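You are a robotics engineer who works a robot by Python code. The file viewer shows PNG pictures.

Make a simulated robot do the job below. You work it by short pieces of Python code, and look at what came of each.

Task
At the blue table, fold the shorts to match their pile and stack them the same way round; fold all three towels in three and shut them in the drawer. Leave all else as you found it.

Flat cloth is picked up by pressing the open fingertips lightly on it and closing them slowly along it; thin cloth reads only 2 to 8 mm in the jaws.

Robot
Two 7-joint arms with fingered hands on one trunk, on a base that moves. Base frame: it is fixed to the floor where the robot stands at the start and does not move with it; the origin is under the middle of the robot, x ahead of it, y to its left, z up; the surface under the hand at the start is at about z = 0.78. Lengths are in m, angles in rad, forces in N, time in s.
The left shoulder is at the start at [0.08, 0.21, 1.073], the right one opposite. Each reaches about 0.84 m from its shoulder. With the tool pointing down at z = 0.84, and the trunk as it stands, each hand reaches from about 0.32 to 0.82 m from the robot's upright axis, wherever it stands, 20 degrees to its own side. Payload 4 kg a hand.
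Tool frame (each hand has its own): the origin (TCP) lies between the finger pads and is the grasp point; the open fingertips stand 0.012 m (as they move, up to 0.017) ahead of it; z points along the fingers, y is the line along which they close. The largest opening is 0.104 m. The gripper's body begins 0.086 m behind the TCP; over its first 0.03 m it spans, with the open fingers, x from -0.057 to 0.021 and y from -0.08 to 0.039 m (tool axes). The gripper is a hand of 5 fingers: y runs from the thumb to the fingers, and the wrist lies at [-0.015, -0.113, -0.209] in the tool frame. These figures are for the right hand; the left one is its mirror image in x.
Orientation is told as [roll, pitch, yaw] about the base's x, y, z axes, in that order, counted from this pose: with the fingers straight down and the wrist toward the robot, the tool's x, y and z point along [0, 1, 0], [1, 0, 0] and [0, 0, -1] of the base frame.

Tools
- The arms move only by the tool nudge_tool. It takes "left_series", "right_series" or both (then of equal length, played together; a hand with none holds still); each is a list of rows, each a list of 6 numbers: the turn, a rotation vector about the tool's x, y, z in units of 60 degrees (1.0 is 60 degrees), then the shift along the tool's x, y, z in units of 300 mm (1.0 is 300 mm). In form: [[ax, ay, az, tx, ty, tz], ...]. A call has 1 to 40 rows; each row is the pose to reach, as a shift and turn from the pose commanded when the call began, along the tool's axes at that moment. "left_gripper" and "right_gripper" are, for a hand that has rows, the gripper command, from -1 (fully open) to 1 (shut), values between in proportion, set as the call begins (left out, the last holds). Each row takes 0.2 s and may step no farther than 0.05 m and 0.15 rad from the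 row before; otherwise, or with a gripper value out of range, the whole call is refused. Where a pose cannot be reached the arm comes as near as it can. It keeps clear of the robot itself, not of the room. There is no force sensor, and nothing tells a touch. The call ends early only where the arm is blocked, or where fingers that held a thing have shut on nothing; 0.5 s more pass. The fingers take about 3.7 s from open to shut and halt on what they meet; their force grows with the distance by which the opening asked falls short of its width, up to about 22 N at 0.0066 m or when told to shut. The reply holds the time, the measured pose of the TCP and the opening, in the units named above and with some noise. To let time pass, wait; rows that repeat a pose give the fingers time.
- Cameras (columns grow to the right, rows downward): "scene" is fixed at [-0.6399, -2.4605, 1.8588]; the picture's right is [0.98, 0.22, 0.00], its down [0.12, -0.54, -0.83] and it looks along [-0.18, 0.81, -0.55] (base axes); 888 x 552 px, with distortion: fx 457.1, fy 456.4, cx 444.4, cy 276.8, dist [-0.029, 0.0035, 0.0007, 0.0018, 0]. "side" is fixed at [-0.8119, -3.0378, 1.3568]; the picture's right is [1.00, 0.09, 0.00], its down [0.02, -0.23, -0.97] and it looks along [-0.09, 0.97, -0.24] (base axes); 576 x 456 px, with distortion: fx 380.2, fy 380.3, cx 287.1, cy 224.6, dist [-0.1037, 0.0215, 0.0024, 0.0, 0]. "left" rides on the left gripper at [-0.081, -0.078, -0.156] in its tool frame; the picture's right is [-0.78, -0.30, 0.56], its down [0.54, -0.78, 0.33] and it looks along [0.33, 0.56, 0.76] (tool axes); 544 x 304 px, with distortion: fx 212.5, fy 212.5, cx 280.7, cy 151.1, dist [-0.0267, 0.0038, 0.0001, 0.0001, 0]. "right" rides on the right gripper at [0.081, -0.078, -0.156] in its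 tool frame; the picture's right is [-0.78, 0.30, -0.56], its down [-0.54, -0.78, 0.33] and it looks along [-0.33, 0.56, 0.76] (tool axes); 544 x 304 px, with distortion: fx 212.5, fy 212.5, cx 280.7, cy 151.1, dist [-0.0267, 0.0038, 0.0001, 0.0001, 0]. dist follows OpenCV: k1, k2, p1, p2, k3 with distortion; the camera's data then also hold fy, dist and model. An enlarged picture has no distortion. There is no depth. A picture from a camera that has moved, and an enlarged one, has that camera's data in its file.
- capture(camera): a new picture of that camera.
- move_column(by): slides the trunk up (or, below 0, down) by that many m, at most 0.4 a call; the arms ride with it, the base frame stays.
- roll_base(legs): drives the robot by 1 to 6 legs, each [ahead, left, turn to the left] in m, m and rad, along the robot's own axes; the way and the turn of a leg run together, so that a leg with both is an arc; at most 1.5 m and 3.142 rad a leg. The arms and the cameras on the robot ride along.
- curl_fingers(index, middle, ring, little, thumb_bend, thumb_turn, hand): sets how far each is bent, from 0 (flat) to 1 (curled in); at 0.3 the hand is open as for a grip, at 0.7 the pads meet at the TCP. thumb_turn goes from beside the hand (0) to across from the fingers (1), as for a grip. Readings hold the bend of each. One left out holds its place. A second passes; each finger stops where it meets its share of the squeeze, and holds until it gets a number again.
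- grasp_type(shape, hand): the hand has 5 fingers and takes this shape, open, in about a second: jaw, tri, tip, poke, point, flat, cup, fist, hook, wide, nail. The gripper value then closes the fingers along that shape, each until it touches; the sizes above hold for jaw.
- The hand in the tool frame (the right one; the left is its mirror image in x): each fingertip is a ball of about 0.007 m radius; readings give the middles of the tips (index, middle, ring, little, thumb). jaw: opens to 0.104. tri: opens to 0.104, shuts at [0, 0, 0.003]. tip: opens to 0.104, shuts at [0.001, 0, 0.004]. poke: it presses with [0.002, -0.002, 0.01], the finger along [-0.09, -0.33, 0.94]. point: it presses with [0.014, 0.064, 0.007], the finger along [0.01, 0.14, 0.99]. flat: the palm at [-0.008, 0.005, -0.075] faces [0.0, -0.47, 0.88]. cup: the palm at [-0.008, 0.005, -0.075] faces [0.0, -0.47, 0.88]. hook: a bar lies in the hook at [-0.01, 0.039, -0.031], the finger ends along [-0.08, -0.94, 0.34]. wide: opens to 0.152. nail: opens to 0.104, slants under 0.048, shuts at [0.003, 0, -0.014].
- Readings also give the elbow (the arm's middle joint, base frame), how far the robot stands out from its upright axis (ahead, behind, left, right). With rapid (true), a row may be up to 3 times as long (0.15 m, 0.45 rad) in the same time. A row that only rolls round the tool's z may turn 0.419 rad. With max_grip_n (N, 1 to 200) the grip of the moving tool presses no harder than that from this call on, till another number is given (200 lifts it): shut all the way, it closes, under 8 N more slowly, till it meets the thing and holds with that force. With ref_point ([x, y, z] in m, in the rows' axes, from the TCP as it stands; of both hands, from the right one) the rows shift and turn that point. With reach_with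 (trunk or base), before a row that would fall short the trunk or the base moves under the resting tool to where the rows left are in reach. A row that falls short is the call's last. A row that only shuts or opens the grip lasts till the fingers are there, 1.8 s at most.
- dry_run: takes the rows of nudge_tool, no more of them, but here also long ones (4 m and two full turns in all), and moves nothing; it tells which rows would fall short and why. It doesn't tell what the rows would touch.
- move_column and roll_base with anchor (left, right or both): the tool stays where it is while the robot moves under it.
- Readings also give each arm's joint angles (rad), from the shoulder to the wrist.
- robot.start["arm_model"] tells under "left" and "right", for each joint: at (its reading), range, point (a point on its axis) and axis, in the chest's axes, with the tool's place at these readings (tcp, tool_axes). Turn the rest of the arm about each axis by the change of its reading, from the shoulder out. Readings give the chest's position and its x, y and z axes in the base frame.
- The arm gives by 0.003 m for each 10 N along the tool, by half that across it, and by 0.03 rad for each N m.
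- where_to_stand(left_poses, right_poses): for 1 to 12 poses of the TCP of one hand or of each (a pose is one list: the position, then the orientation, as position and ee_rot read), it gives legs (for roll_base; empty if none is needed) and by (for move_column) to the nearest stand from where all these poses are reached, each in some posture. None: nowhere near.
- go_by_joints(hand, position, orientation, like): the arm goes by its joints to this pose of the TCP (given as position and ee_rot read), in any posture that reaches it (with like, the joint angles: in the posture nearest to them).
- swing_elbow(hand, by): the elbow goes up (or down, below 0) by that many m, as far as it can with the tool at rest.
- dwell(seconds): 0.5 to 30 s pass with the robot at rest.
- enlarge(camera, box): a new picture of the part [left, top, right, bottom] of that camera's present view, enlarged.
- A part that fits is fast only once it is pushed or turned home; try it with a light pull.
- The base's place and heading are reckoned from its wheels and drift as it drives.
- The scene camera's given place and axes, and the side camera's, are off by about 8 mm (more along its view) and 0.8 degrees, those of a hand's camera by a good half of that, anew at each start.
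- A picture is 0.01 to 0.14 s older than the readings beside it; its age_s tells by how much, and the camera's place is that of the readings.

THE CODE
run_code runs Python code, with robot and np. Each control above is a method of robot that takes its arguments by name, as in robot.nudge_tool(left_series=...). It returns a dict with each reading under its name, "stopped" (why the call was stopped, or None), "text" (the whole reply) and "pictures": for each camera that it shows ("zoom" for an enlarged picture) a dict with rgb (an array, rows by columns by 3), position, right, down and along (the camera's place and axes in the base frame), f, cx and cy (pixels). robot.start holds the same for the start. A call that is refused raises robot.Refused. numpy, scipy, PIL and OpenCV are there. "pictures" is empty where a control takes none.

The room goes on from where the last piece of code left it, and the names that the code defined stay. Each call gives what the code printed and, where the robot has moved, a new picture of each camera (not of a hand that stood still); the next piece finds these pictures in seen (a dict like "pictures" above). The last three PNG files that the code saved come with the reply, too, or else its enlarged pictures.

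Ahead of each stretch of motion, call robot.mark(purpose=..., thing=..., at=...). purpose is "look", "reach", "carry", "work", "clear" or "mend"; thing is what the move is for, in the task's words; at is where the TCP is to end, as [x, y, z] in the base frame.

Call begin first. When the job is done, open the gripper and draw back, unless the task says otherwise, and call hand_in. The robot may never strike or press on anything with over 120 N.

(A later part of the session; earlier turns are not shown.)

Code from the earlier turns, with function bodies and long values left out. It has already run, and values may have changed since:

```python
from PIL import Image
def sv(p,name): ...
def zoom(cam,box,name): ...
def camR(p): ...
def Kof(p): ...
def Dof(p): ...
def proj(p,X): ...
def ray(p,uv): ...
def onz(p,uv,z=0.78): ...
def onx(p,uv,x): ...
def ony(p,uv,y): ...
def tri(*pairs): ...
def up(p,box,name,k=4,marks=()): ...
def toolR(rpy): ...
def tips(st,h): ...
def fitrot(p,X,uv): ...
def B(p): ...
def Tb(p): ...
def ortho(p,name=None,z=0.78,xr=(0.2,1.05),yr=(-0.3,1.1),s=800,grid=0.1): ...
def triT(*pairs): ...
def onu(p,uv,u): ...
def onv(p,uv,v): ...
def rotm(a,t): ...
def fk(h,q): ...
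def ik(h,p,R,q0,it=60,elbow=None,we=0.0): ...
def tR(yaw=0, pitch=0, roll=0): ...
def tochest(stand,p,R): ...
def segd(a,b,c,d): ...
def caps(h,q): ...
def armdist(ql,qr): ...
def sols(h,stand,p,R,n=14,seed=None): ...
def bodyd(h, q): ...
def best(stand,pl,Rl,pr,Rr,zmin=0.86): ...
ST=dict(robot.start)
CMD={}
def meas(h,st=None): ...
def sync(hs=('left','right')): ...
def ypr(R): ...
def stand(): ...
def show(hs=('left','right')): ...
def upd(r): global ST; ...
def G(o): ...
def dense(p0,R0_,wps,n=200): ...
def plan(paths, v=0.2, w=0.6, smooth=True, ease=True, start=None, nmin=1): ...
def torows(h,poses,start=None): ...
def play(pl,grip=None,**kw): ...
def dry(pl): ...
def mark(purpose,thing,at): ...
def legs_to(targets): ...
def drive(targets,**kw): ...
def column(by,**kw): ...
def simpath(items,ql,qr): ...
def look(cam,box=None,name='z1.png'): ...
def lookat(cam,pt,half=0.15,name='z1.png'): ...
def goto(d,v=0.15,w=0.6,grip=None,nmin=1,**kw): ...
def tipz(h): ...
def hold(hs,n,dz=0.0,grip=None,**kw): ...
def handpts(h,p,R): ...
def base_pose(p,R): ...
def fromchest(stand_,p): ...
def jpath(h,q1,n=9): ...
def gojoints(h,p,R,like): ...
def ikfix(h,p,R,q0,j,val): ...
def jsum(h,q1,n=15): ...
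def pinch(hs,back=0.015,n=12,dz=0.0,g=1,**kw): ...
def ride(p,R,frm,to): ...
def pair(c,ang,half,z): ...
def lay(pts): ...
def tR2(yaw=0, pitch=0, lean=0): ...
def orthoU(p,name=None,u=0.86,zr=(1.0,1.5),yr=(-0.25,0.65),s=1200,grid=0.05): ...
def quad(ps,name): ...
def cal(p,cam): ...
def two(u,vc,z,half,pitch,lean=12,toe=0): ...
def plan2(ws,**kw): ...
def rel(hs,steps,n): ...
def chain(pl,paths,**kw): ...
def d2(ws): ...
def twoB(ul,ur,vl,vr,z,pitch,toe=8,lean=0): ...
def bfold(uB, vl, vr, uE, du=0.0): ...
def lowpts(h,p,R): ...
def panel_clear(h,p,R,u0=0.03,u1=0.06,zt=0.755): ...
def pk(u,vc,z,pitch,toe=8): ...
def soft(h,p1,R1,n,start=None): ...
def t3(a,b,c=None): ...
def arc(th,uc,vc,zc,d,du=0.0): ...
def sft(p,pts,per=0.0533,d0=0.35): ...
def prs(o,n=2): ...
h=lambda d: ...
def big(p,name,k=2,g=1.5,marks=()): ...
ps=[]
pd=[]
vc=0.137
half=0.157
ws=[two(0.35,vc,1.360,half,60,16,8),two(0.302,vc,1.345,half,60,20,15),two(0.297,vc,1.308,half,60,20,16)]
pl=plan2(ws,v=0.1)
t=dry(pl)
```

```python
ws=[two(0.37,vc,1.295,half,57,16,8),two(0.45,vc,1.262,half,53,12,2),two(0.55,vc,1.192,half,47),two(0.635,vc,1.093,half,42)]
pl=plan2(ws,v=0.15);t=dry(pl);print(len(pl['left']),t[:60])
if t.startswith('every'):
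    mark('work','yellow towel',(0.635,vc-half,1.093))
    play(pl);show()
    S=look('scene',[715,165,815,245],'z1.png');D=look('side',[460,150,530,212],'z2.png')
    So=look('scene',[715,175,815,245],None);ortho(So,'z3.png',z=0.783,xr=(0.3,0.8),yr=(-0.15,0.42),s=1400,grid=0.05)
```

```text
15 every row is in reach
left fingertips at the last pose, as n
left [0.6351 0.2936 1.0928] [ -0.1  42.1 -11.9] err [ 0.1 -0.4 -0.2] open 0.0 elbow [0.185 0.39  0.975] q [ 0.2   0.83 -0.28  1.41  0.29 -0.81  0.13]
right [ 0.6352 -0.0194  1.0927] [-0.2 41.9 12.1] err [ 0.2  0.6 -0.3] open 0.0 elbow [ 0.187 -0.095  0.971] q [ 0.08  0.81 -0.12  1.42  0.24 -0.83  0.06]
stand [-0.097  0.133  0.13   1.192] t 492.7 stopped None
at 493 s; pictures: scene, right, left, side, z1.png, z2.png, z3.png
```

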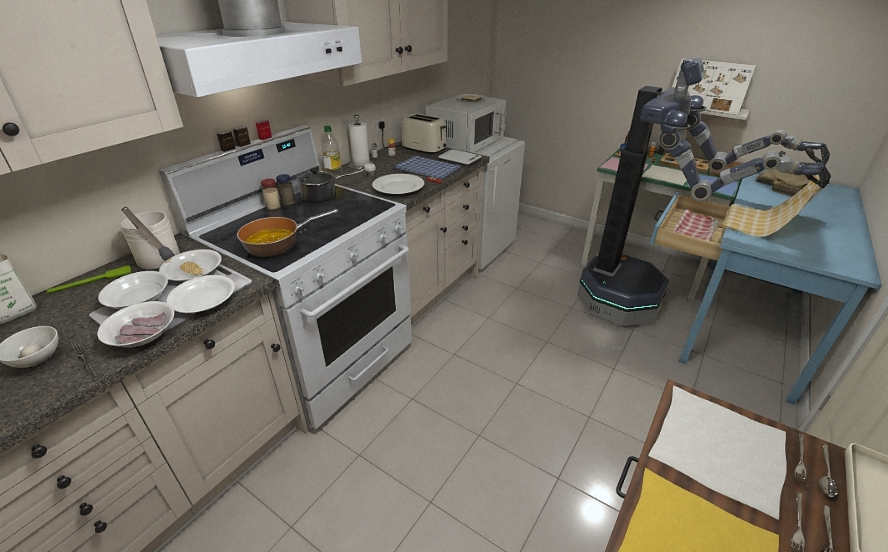

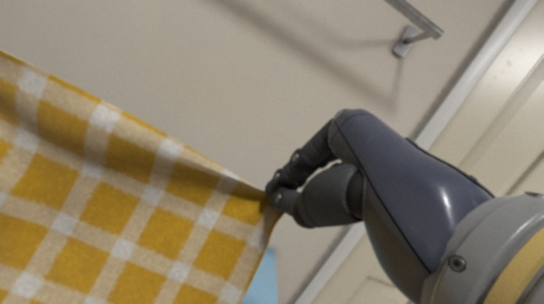

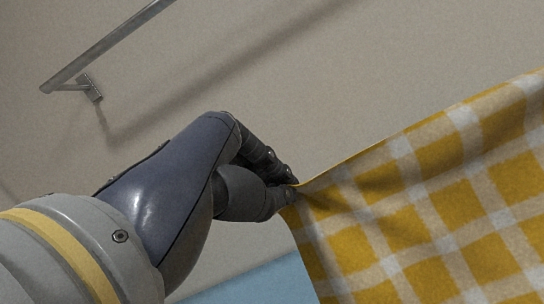

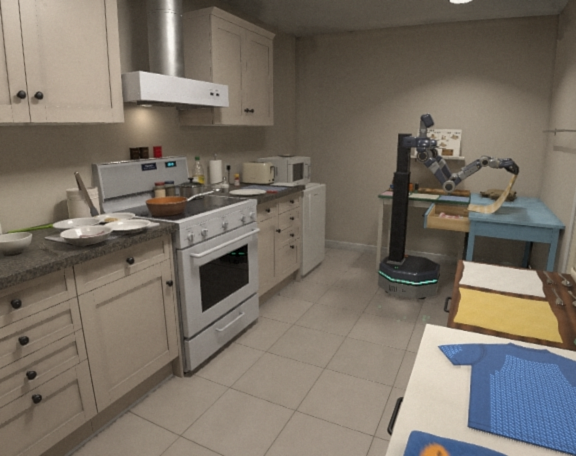

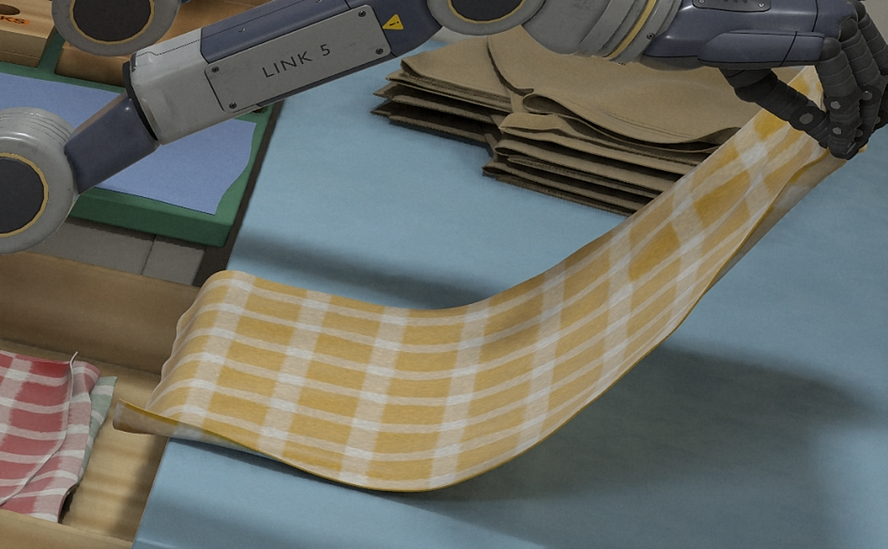

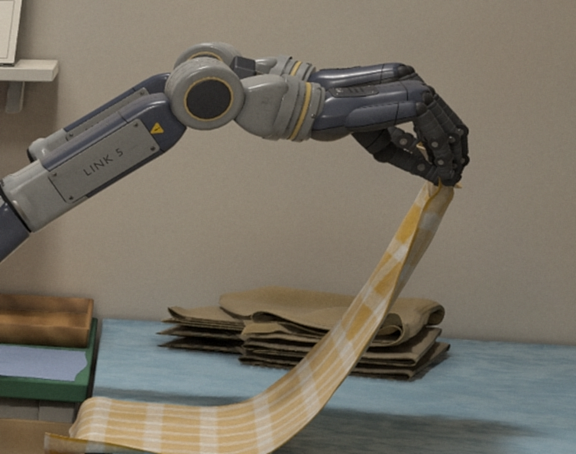

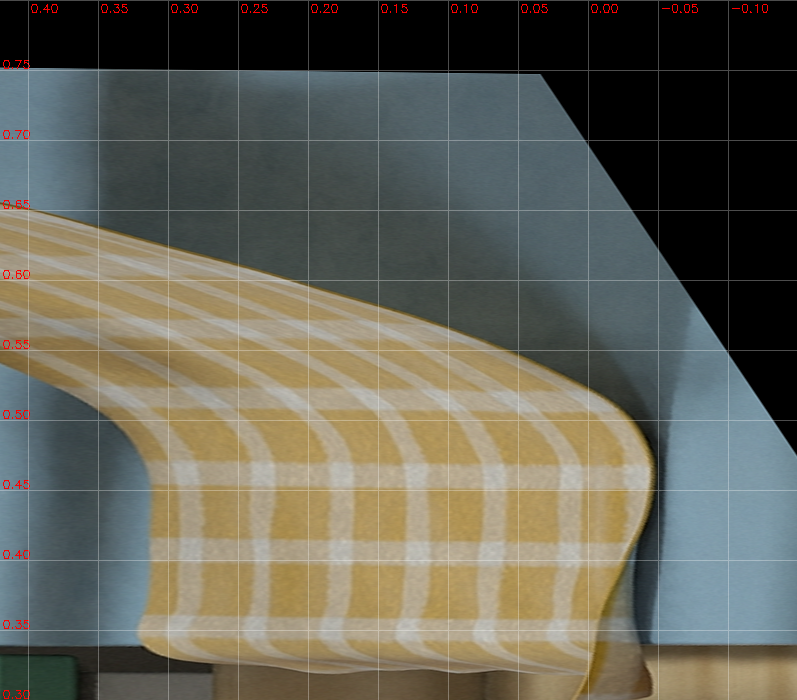

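```python
ws=[two(0.69,vc,1.088,half,41)]
pl=plan2(ws,v=0.07);t=dry(pl);print(len(pl['left']),t[:60])
if t.startswith('every'):
    mark('work','yellow towel',(0.69,vc-half,1.088))
    play(pl);show()
    S=look('scene',[715,185,795,245],'z1.png');D=look('side',[460,165,520,215],'z2.png')
    So=look('scene',[715,175,815,245],None);ortho(So,'z3.png',z=0.783,xr=(0.3,0.8),yr=(-0.15,0.42),s=1400,grid=0.05)
```

```text
5 every row is in reach
left fingertips at the last pose, as n
left [0.6909 0.2936 1.0887] [ -0.3  41.1 -11.8] err [ 0.9 -0.4  0.7] open 0.0 elbow [0.216 0.387 1.009] q [ 0.16  0.98 -0.28  1.12  0.34 -0.69  0.08]
right [ 0.6908 -0.0198  1.0885] [ 0.2 41.1 11.7] err [0.8 0.2 0.5] open 0.0 elbow [ 0.217 -0.095  1.004] q [ 0.07  0.96 -0.12  1.13  0.28 -0.71  0.01]
stand [-0.097  0.133  0.13   1.192] t 494.7 stopped None
at 496 s; pictures: scene, right, left, side, z1.png, z2.png, z3.png
```

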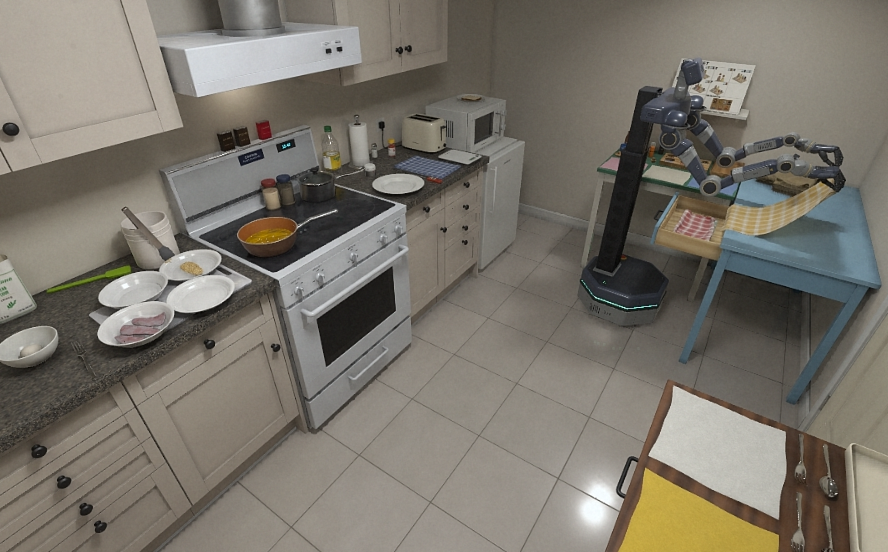

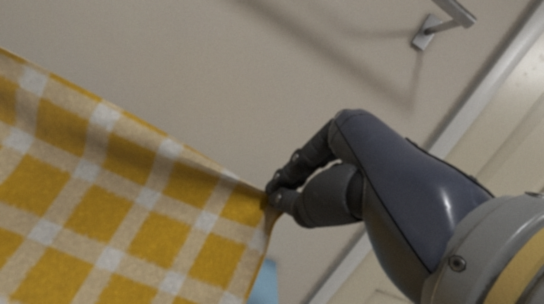

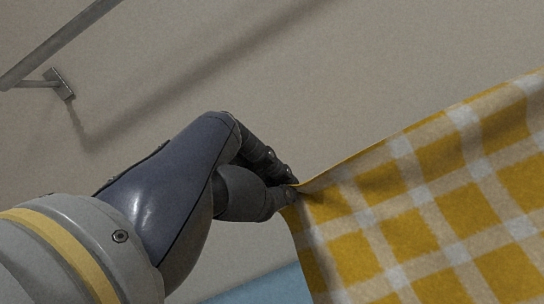

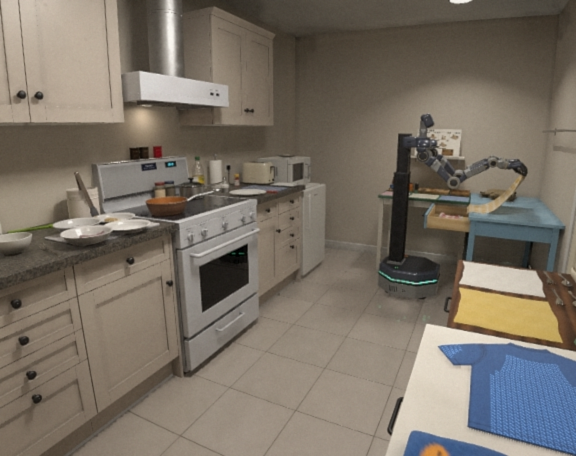

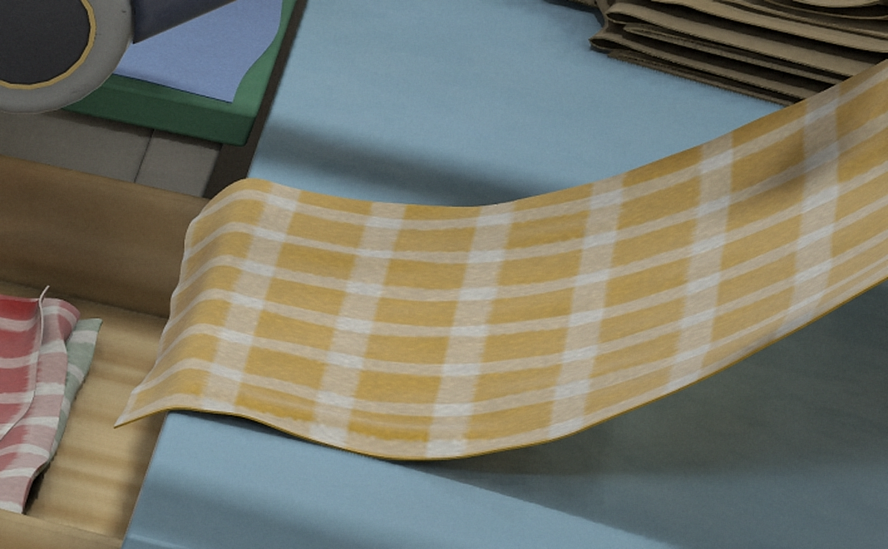

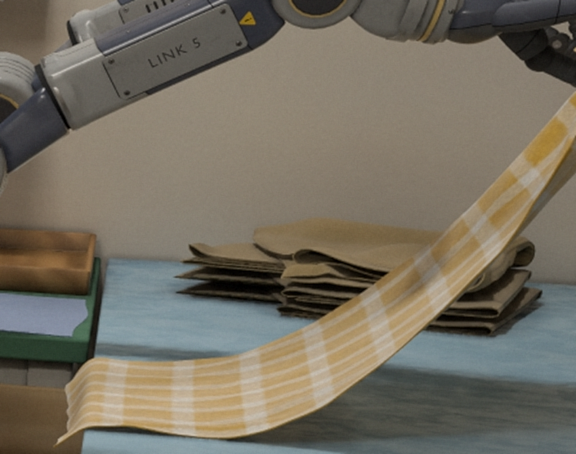

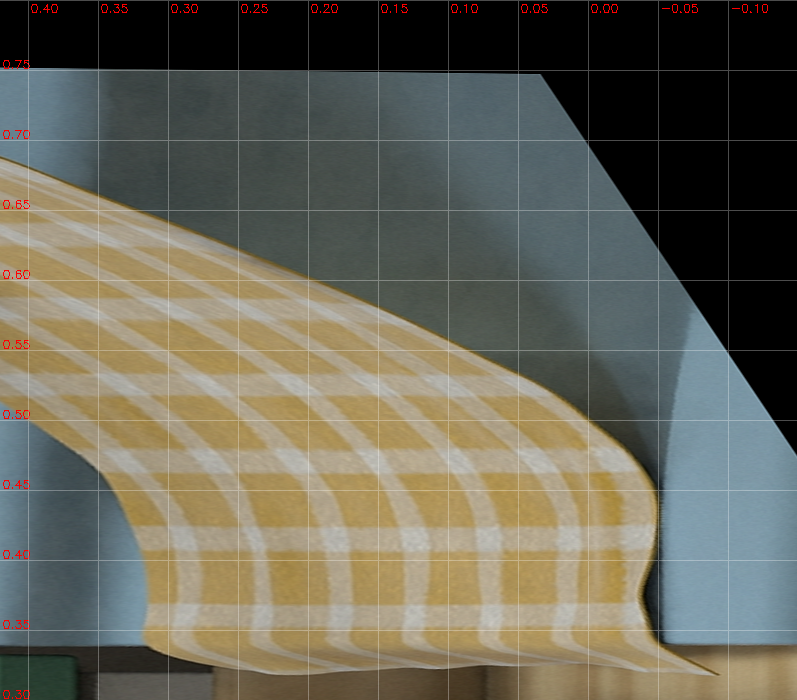

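```python
mark('work','yellow towel',(0.69,vc-half,1.088))
r=drive([(0.004,0.133,0)],anchor='both');show()
ws=[two(0.755,vc,1.025,half,40),two(0.80,vc,0.985,half,39)]
pl=plan2(ws,v=0.08);t=dry(pl);print(len(pl['left']),t[:160])
if t.startswith('every'):
    mark('work','yellow towel',(0.80,vc-half,0.985))
    play(pl);show()
    S=look('scene',[715,185,815,250],'z1.png');D=look('side',[460,165,535,215],'z2.png')
    So=look('scene',[715,175,835,255],None);ortho(So,'z3.png',z=0.783,xr=(0.3,0.8),yr=(-0.15,0.42),s=1400,grid=0.05)
```

```text
left [0.6875 0.2945 1.0883] [ -0.3  41.1 -11.8] err [0. 0. 0.] open 0.0 elbow [0.258 0.389 0.953] q [ 0.22  0.72 -0.27  1.61  0.27 -0.92  0.13]
right [ 0.6877 -0.019   1.0885] [ 0.  41.1 11.7] err [0. 0. 0.] open 0.0 elbow [ 0.259 -0.093  0.95 ] q [ 0.09  0.7  -0.12  1.62  0.22 -0.94  0.07]
stand [0.004 0.137 0.13  1.192] t 498.5 stopped None
11 every row is in reach
left fingertips at the last pose, as now bent (base frame): [[0.854, -0.027, 0.985], [0.861, -0.012, 0.982], [0.866, 0.004, 0.981], [0.869
left [0.8007 0.294  0.9854] [ -0.3  39.3 -11.8] err [0.7 0.  0.4] open 0.0 elbow [0.296 0.384 0.985] q [ 0.16  0.87 -0.3   0.96  0.41 -0.46 -0.01]
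right [ 0.7999 -0.0199  0.985 ] [ 0.2 39.1 12. ] err [-0.1  0.1 -0. ] open 0.0 elbow [ 0.295 -0.096  0.981] q [ 0.08  0.86 -0.15  0.96  0.38 -0.48 -0.09]
stand [0.004 0.137 0.13  1.192] t 501.3 stopped None
at 502 s; pictures: scene, right, left, side, z1.png, z2.png, z3.png
```

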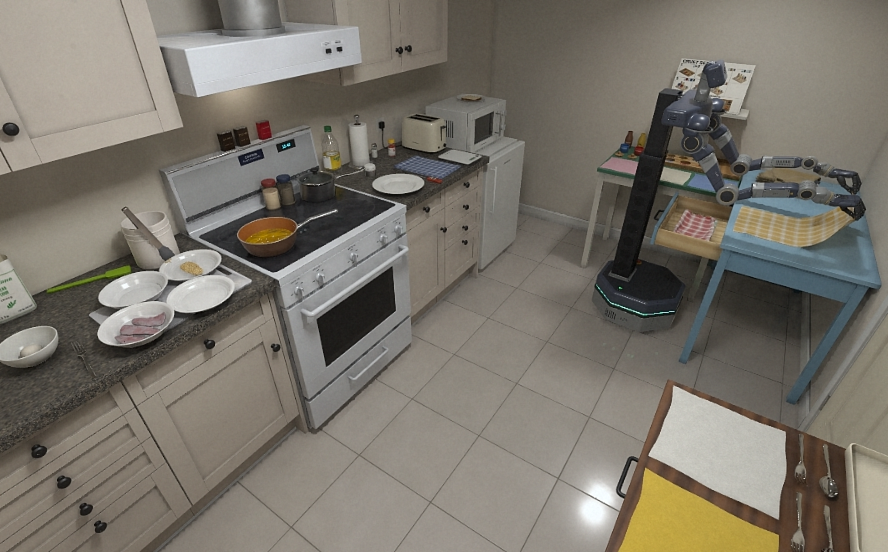

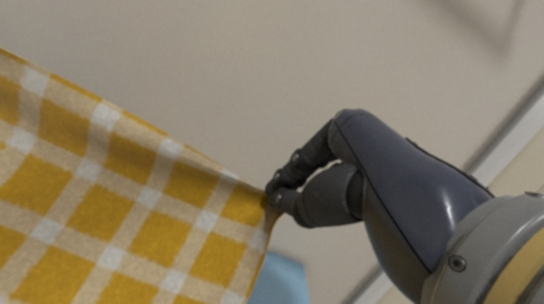

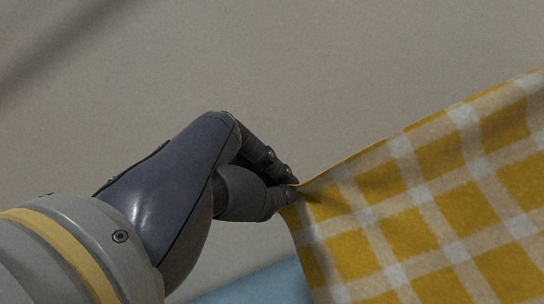

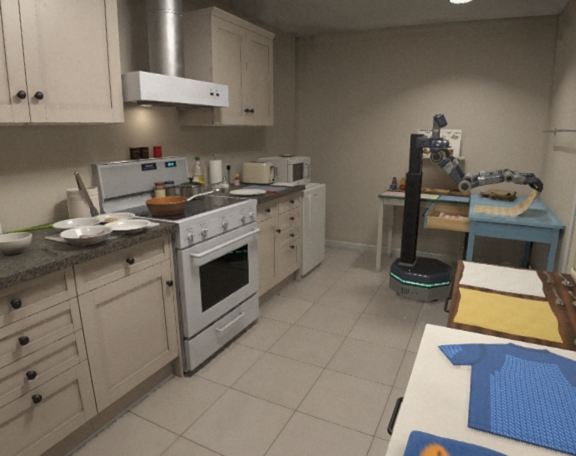

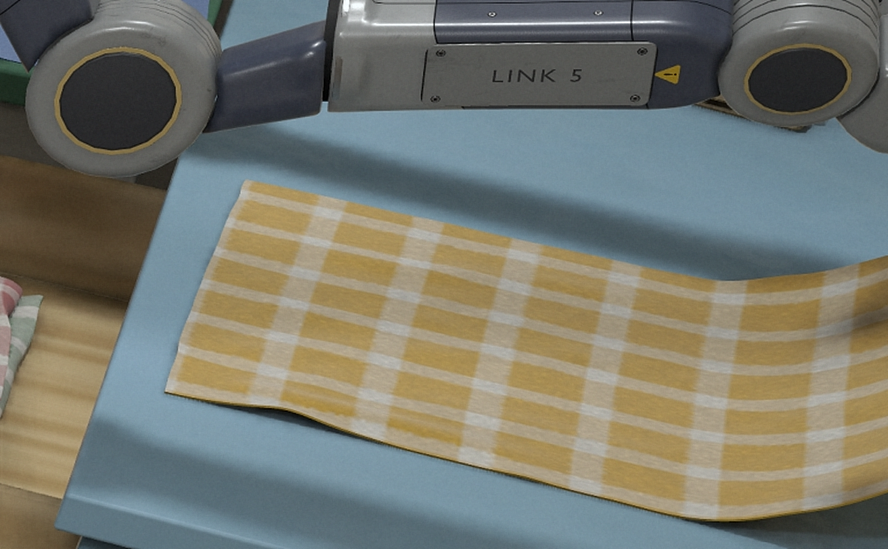

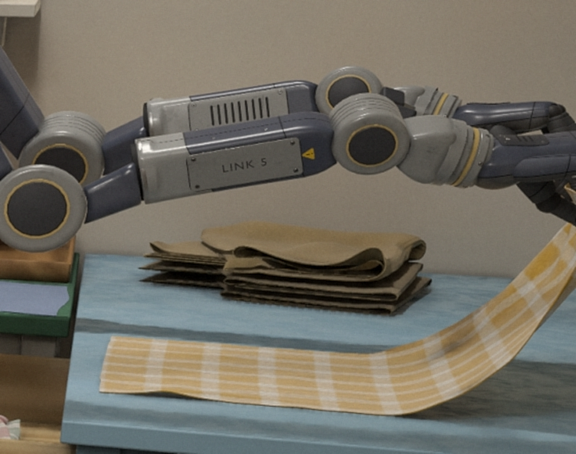

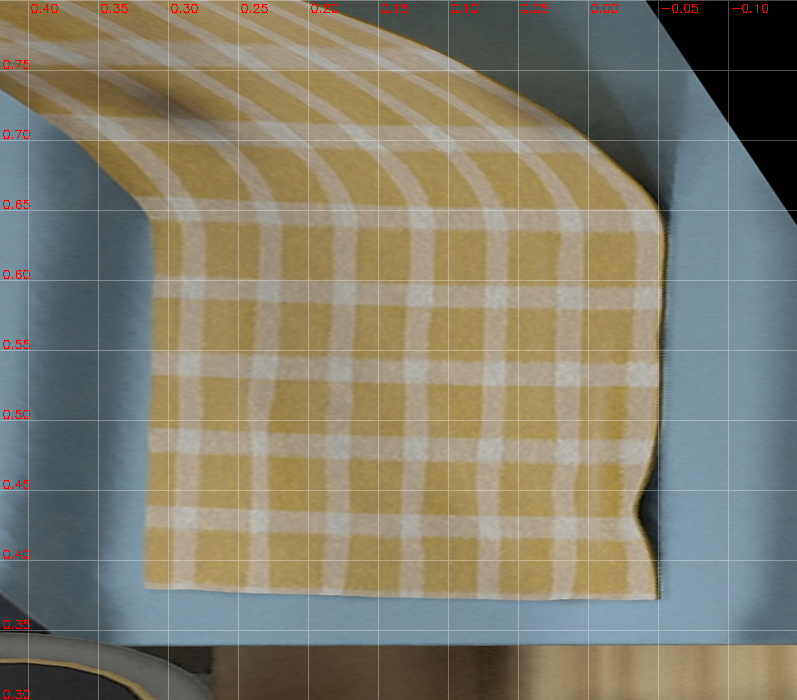

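```python
def twod(u,vc,z,half,pitch,du=0.002,lean=12):
    a,b=two(u,vc,z,half,pitch,lean)
    return ((a[0][0]+du,a[0][1],a[0][2]),a[1]),((b[0][0]-du,b[0][1],b[0][2]),b[1])
vc2=0.135
ws=[twod(0.765,0.136,0.962,half,38),twod(0.705,vc2,0.922,half,36),twod(0.648,vc2,0.872,half,34),twod(0.608,vc2,0.832,half,33),twod(0.593,vc2,0.812,half,32)]
pl=plan2(ws,v=0.11);t=dry(pl);print(len(pl['left']),t[:160])
if t.startswith('every'):
    mark('work','yellow towel',(0.591,vc2-half,0.812))
    play(pl);show();print(tipz('left'),tipz('right'))
    S=look('scene',[725,185,845,260],'z1.png');D=look('side',[465,170,535,220],'z2.png')
    ortho(S,'z3.png',z=0.785,xr=(0.3,0.85),yr=(-0.15,0.42),s=1400,grid=0.05)
```

```text
14 every row is in reach
left fingertips at the last pose, as now bent (base frame): [[0.663, 0.046, 0.811], [0.67, 0.061, 0.808], [0.674, 0.077, 0.807], [0.678, 0
left [0.5953 0.2923 0.8118] [  0.1  32.2 -11.9] err [ 0.3  0.3 -0.2] open 0.0 elbow [0.091 0.354 0.892] q [ 0.31  0.1  -0.33  1.51  0.42 -0.42 -0.23]
right [ 0.5909 -0.0218  0.8116] [-0.1 32.  12. ] err [-0.1  0.2 -0.4] open 0.0 elbow [ 0.087 -0.081  0.892] q [ 0.17  0.08 -0.17  1.53  0.43 -0.42 -0.25]
stand [0.004 0.137 0.13  1.192] t 505.7 stopped None
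[0.8044 0.8004 0.8003 0.8085 0.8007] [0.8023 0.8008 0.799  0.807  0.7995]
at 506 s; pictures: scene, right, left, side, z1.png, z2.png, z3.png
```

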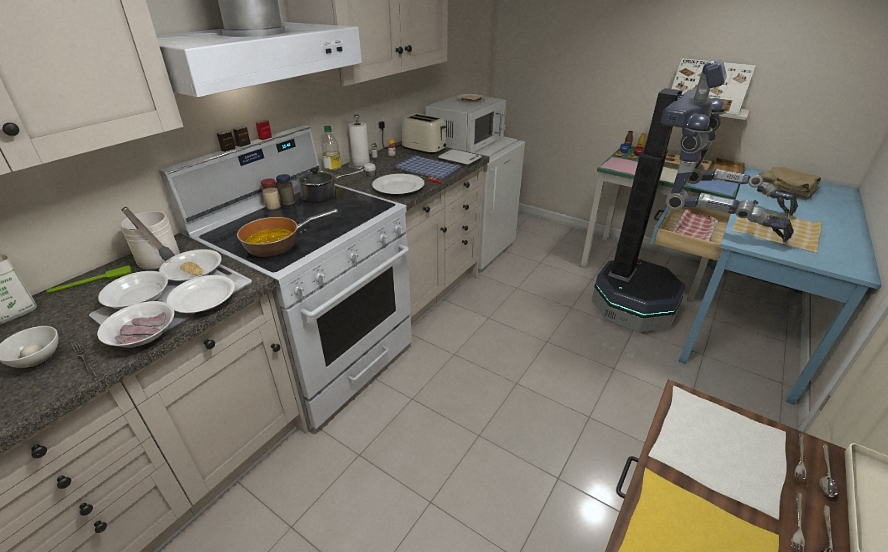

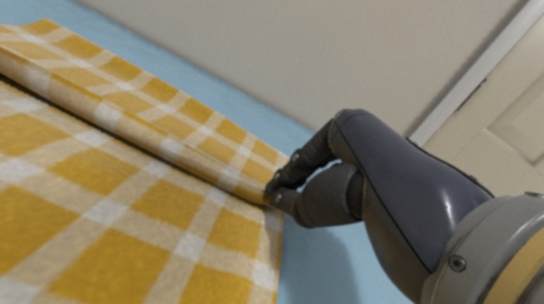

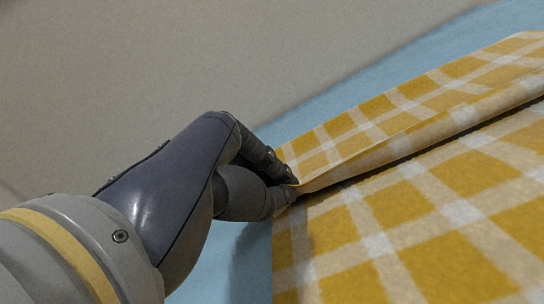

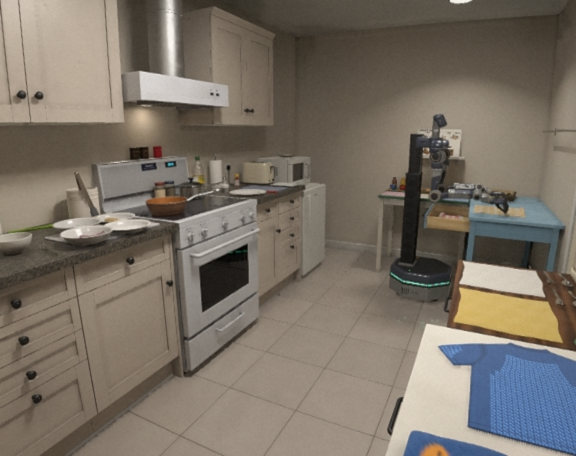

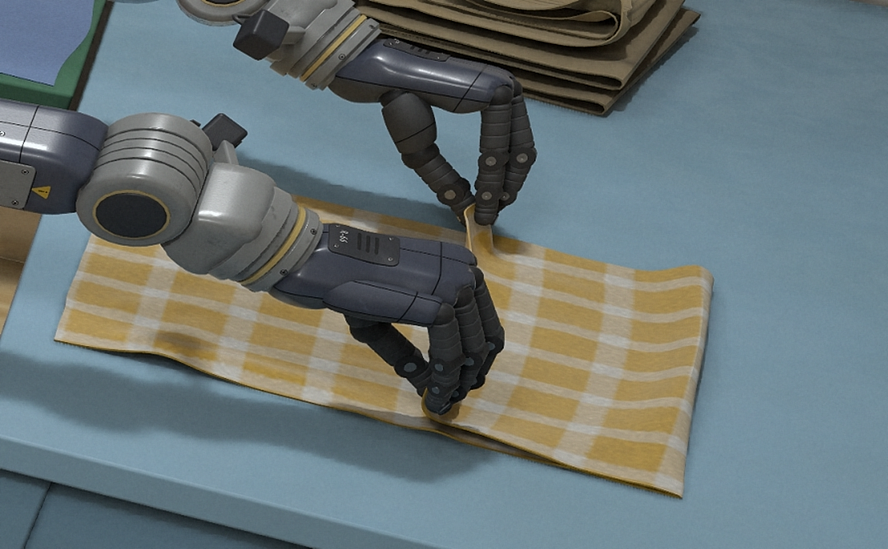

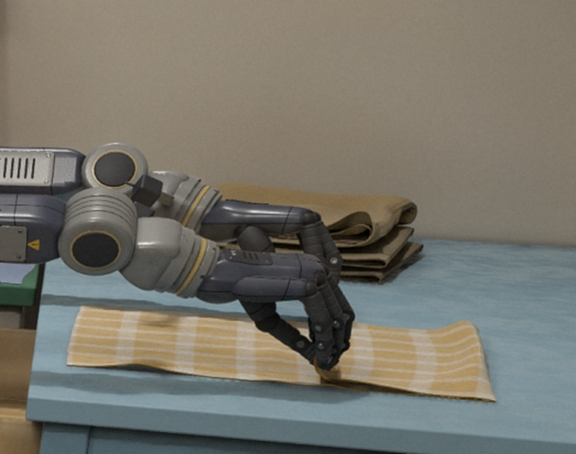

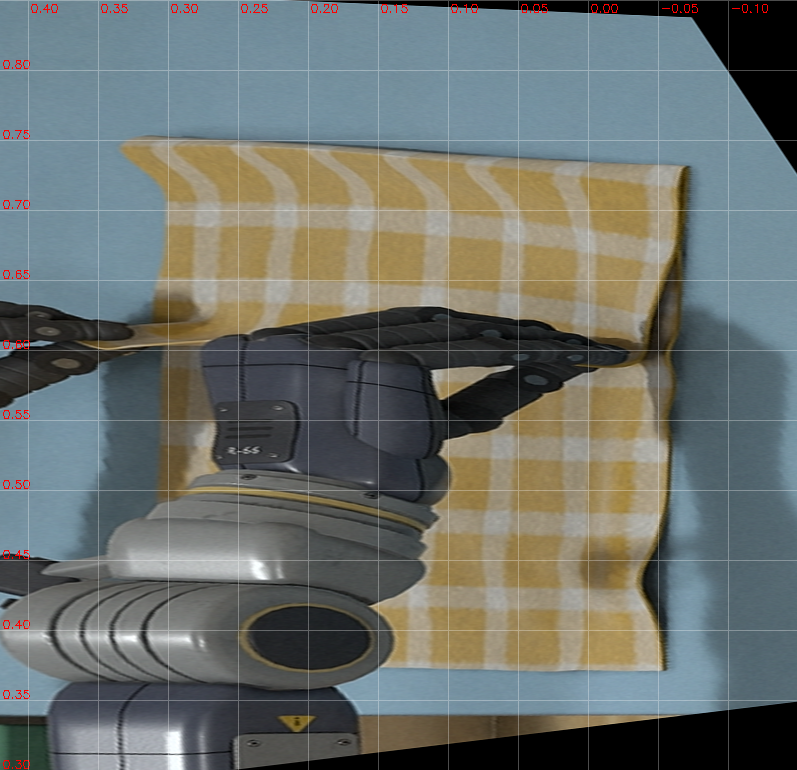

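```python
pl=plan2([twod(0.578,vc2,0.810,half,42)],v=0.05,w=0.35)
t=dry(pl);print(t[:60])
mark('work','yellow towel',(0.576,vc2-half,0.81))
play(pl)
mark('clear','yellow towel',(0.54,vc2-half,0.835))
both=('left','right')
play(rel(both,(-0.008,0,0.006),5),grip={h_:G(0.045) for h_ in both})
pl=plan2([twod(0.535,vc2,0.836,half,33)],v=0.08,w=0.5);play(pl)
show()
S=look('scene',[725,185,845,260],'z1.png');ortho(S,'z3.png',z=0.785,xr=(0.3,0.85),yr=(-0.15,0.42),s=1400,grid=0.05)
```

```text
every row is in reach
left fingertips at the last pose, as n
left [0.5381 0.2926 0.8367] [ -0.1  33.1 -12.2] err [1.1 0.6 0.7] open 0.045 elbow [0.036 0.33  0.895] q [ 0.46 -0.1  -0.4   1.76  0.49 -0.49 -0.37]
right [ 0.5335 -0.0215  0.8359] [ 0.  33.2 12.1] err [ 0.5  0.5 -0.1] open 0.046 elbow [ 0.03  -0.066  0.896] q [ 0.3  -0.11 -0.25  1.77  0.45 -0.47 -0.32]
stand [0.004 0.137 0.13  1.192] t 510.7 stopped None
at 511 s; pictures: scene, right, left, side, z1.png, z3.png
```

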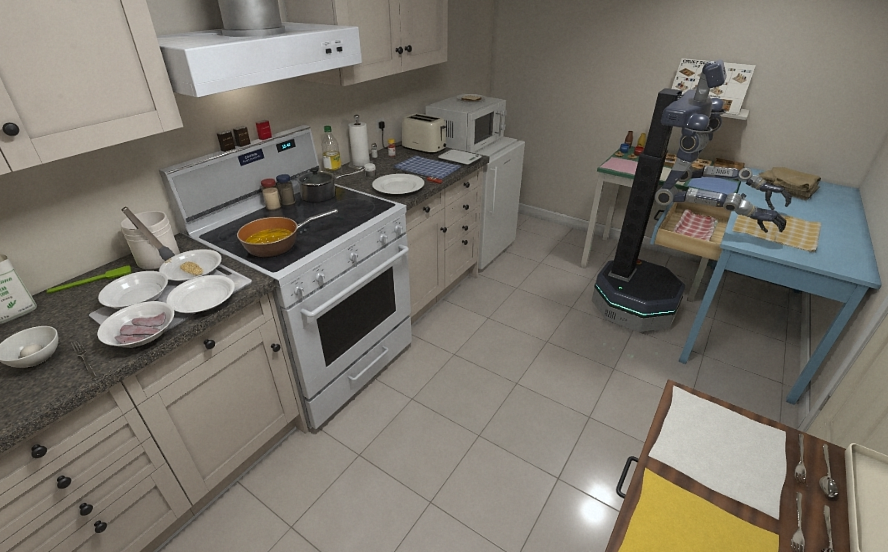

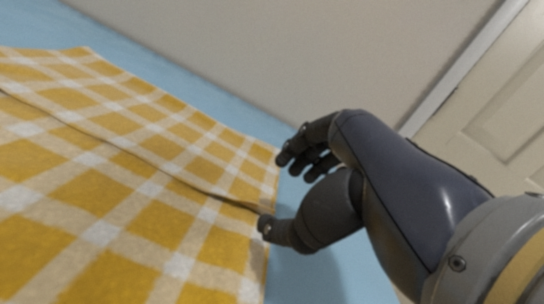

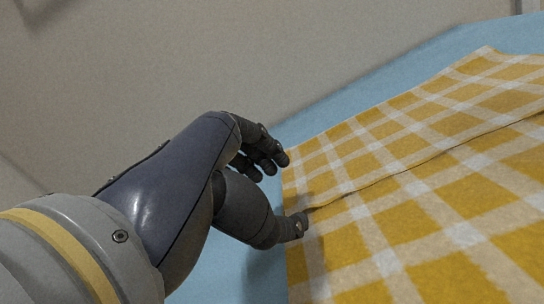

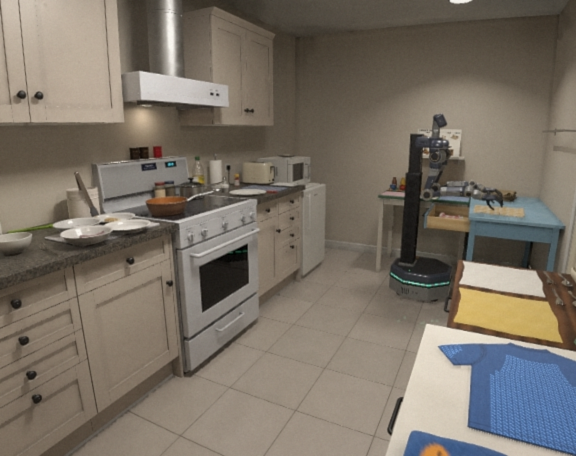

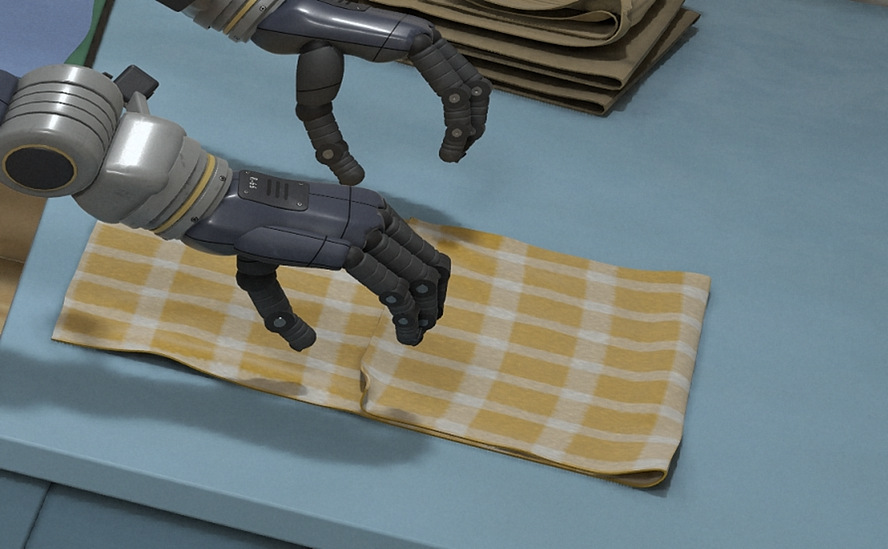

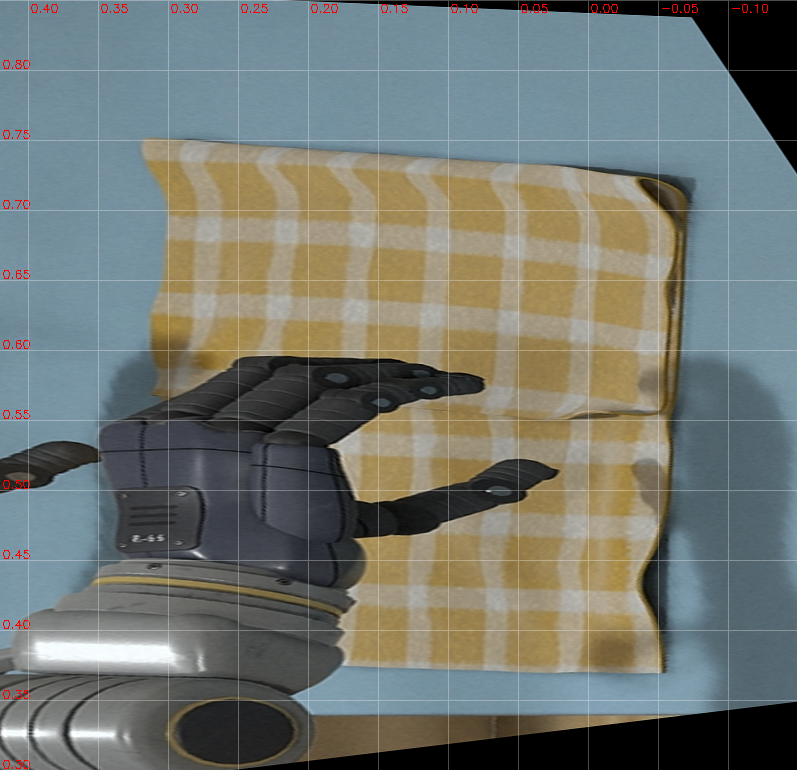

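```python
vl,vr=0.305,-0.016
ws=[twoB(0.46,0.455,0.299,-0.019,0.846,18,toe=4,lean=6),twoB(0.395,0.387,vl,vr,0.828,4)]
pl=plan2(ws,v=0.15,w=0.6);t=dry(chain(pl,d2([twoB(0.393,0.385,vl,vr,0.7905,1.5)])));print(len(pl['left']),t[:160])
if t.startswith('every'):
    mark('reach','yellow towel',(0.385,vr,0.7905))
    play(pl);show()
    a=look('left',None,None);b=look('right',None,None)
    i1=ortho(a,None,z=0.7835,xr=(0.32,0.62),yr=(0.12,0.42),s=1800,grid=0.05);i2=ortho(b,None,z=0.7835,xr=(0.32,0.62),yr=(-0.13,0.17),s=1800,grid=0.05)
    Image.fromarray(np.hstack([i1,i2])).save('z1.png')
    S=look('scene',[725,185,845,260],'z2.png');ortho(S,'z3.png',z=0.785,xr=(0.3,0.85),yr=(-0.15,0.42),s=1400,grid=0.05)
```

```text
6 every row is in reach
left fingertips at the last pose, as now bent (base frame): [[0.501, 0.12, 0.788], [0.51, 0.134, 0.787], [0.518, 0.149, 0.791], [0.526, 0.
left [0.3958 0.3059 0.8285] [-8.   3.9  0.1] err [0.8 0.9 0.5] open 0.045 elbow [-0.001  0.309  0.906] q [ 0.49 -0.24 -0.45  2.15  0.05 -1.23 -0.24]
right [ 0.3879 -0.0161  0.8274] [8.2 4.2 0. ] err [ 0.9 -0.1 -0.6] open 0.046 elbow [-0.014 -0.058  0.908] q [ 0.25 -0.27 -0.33  2.17 -0.02 -1.2  -0.1 ]
stand [0.004 0.137 0.13  1.192] t 512.4 stopped None
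at 512 s; pictures: scene, right, left, side, z1.png, z2.png, z3.png
```

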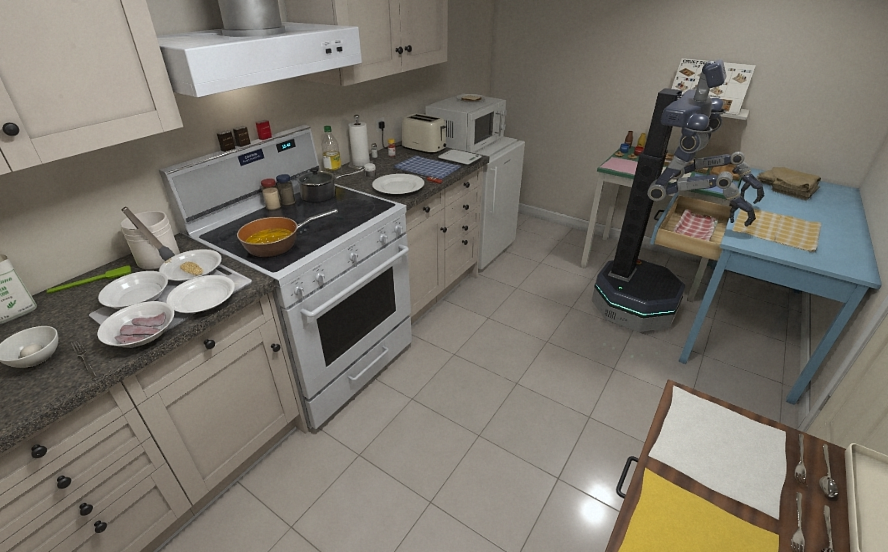

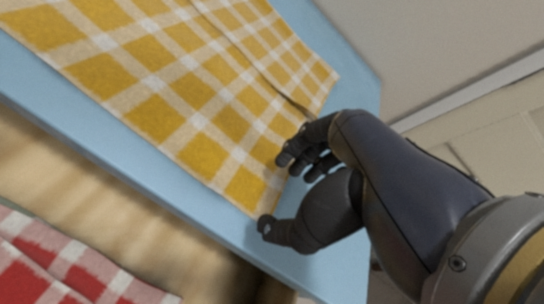

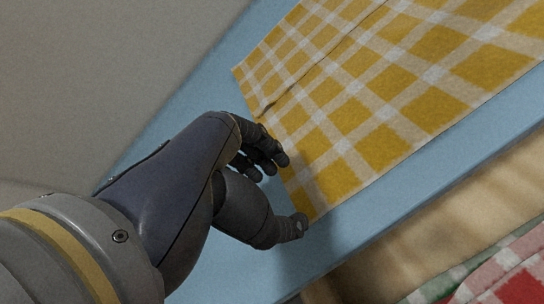

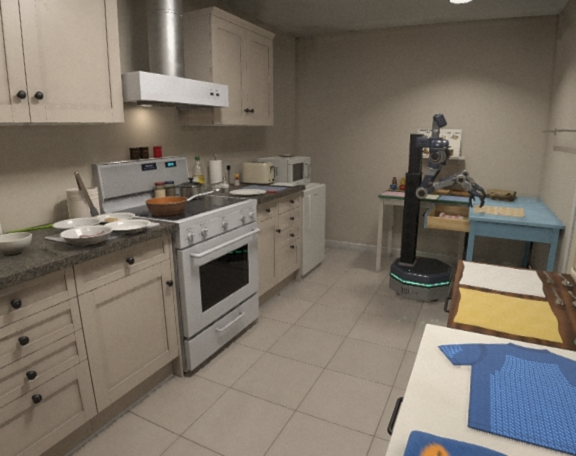

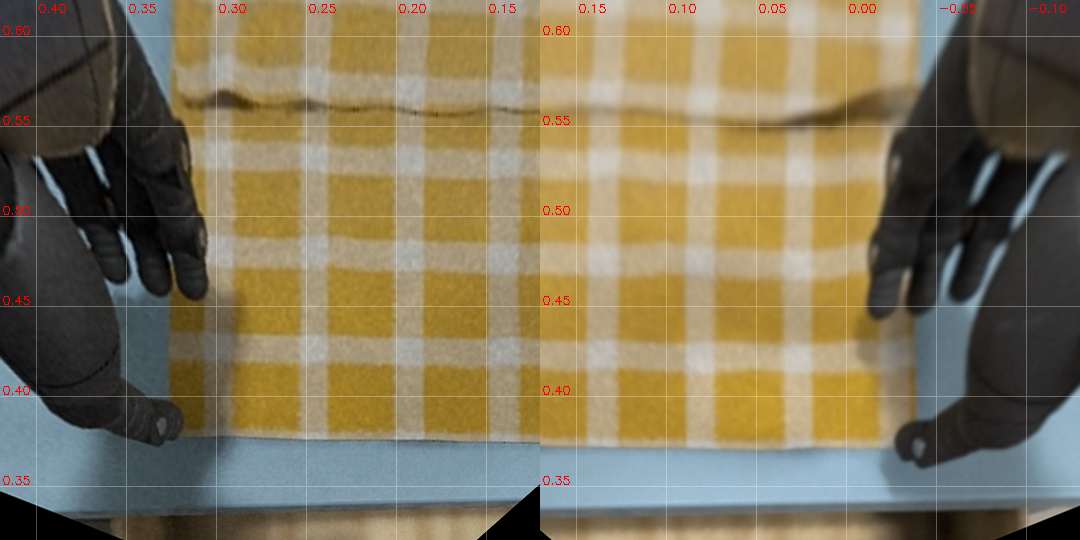

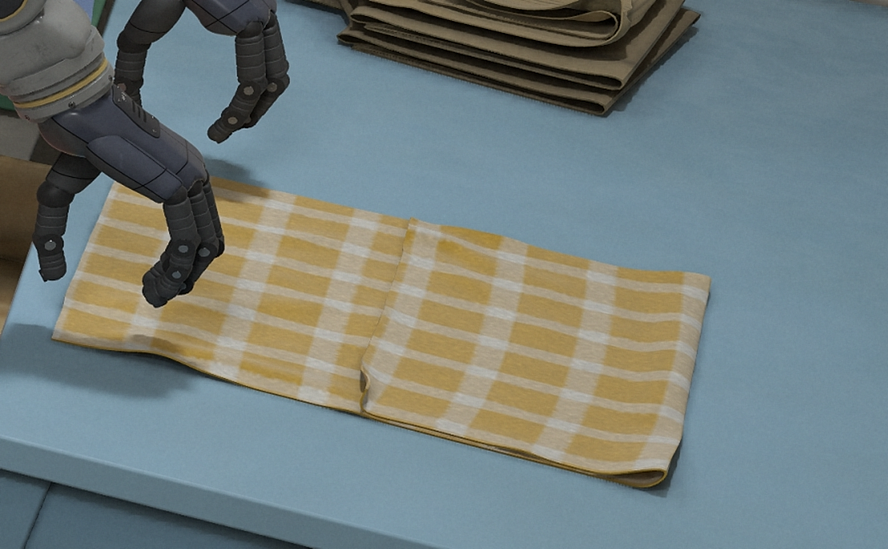

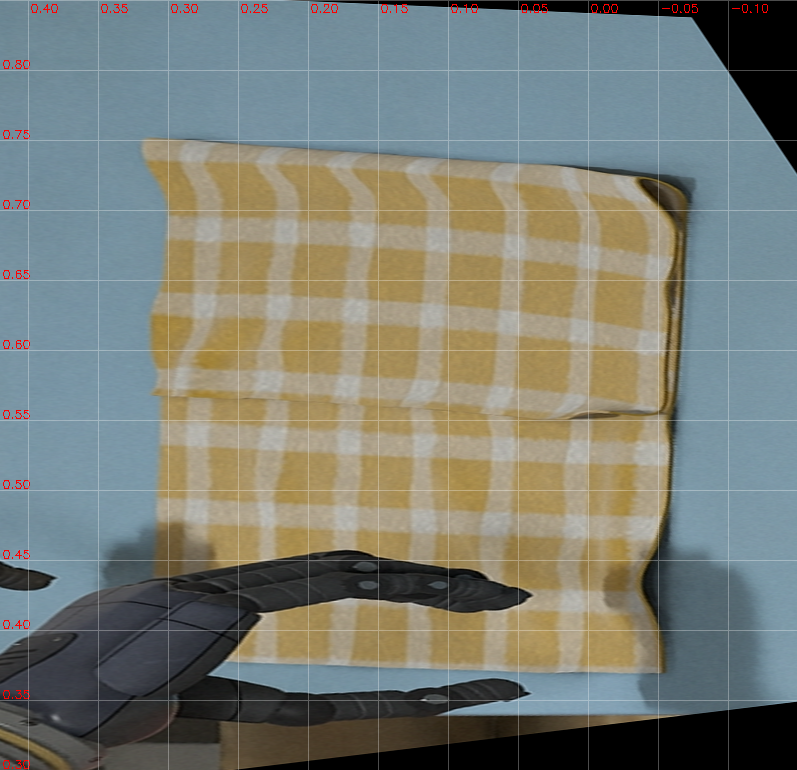

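```python
vl,vr=0.304,-0.015
mark('reach','yellow towel',(0.385,vr,0.7905))
play(plan2([twoB(0.392,0.385,vl,vr,0.7905,1.5)],v=0.05,nmin=5))
print(tipz('left'),tipz('right'))
pinch(both,back=-0.02,n=10)
pl_,pr_=CMD['left'][0],CMD['right'][0];print(pl_,pr_)
mark('work','yellow towel',pr_+np.array([-0.004,0,0.03]))
play(plan2([twoB(pl_[0]-0.004,pr_[0]-0.004,pl_[1],pr_[1],0.822,1)],v=0.06))
show()
a=look('left',[220,120,400,260],None);b=look('right',[160,120,340,260],None);quad([a,b],'z1.png')
S=look('scene',[725,185,845,260],'z2.png')
```

```text
[0.7833 0.783  0.7864 0.799  0.7815] [0.782  0.7814 0.7861 0.7988 0.7833]
[0.41180536 0.30121654 0.7905    ] [ 0.40480536 -0.01221654  0.7905    ]
left [0.4086 0.3014 0.8226] [-8.   1.2  0. ] err [0.8 0.2 0.6] open 0.0 elbow [0.023 0.324 0.898] q [ 0.47 -0.15 -0.48  2.09  0.03 -1.3  -0.16]
right [ 0.4018 -0.0121  0.8216] [8.1 1.1 0.2] err [ 1.   0.1 -0.4] open 0.0 elbow [ 0.016 -0.067  0.899] q [ 0.24 -0.16 -0.35  2.1  -0.02 -1.29 -0.05]
stand [0.004 0.137 0.13  1.192] t 517.8 stopped None
tile 544 307
at 518 s; pictures: scene, right, left, side, z1.png, z2.png
```

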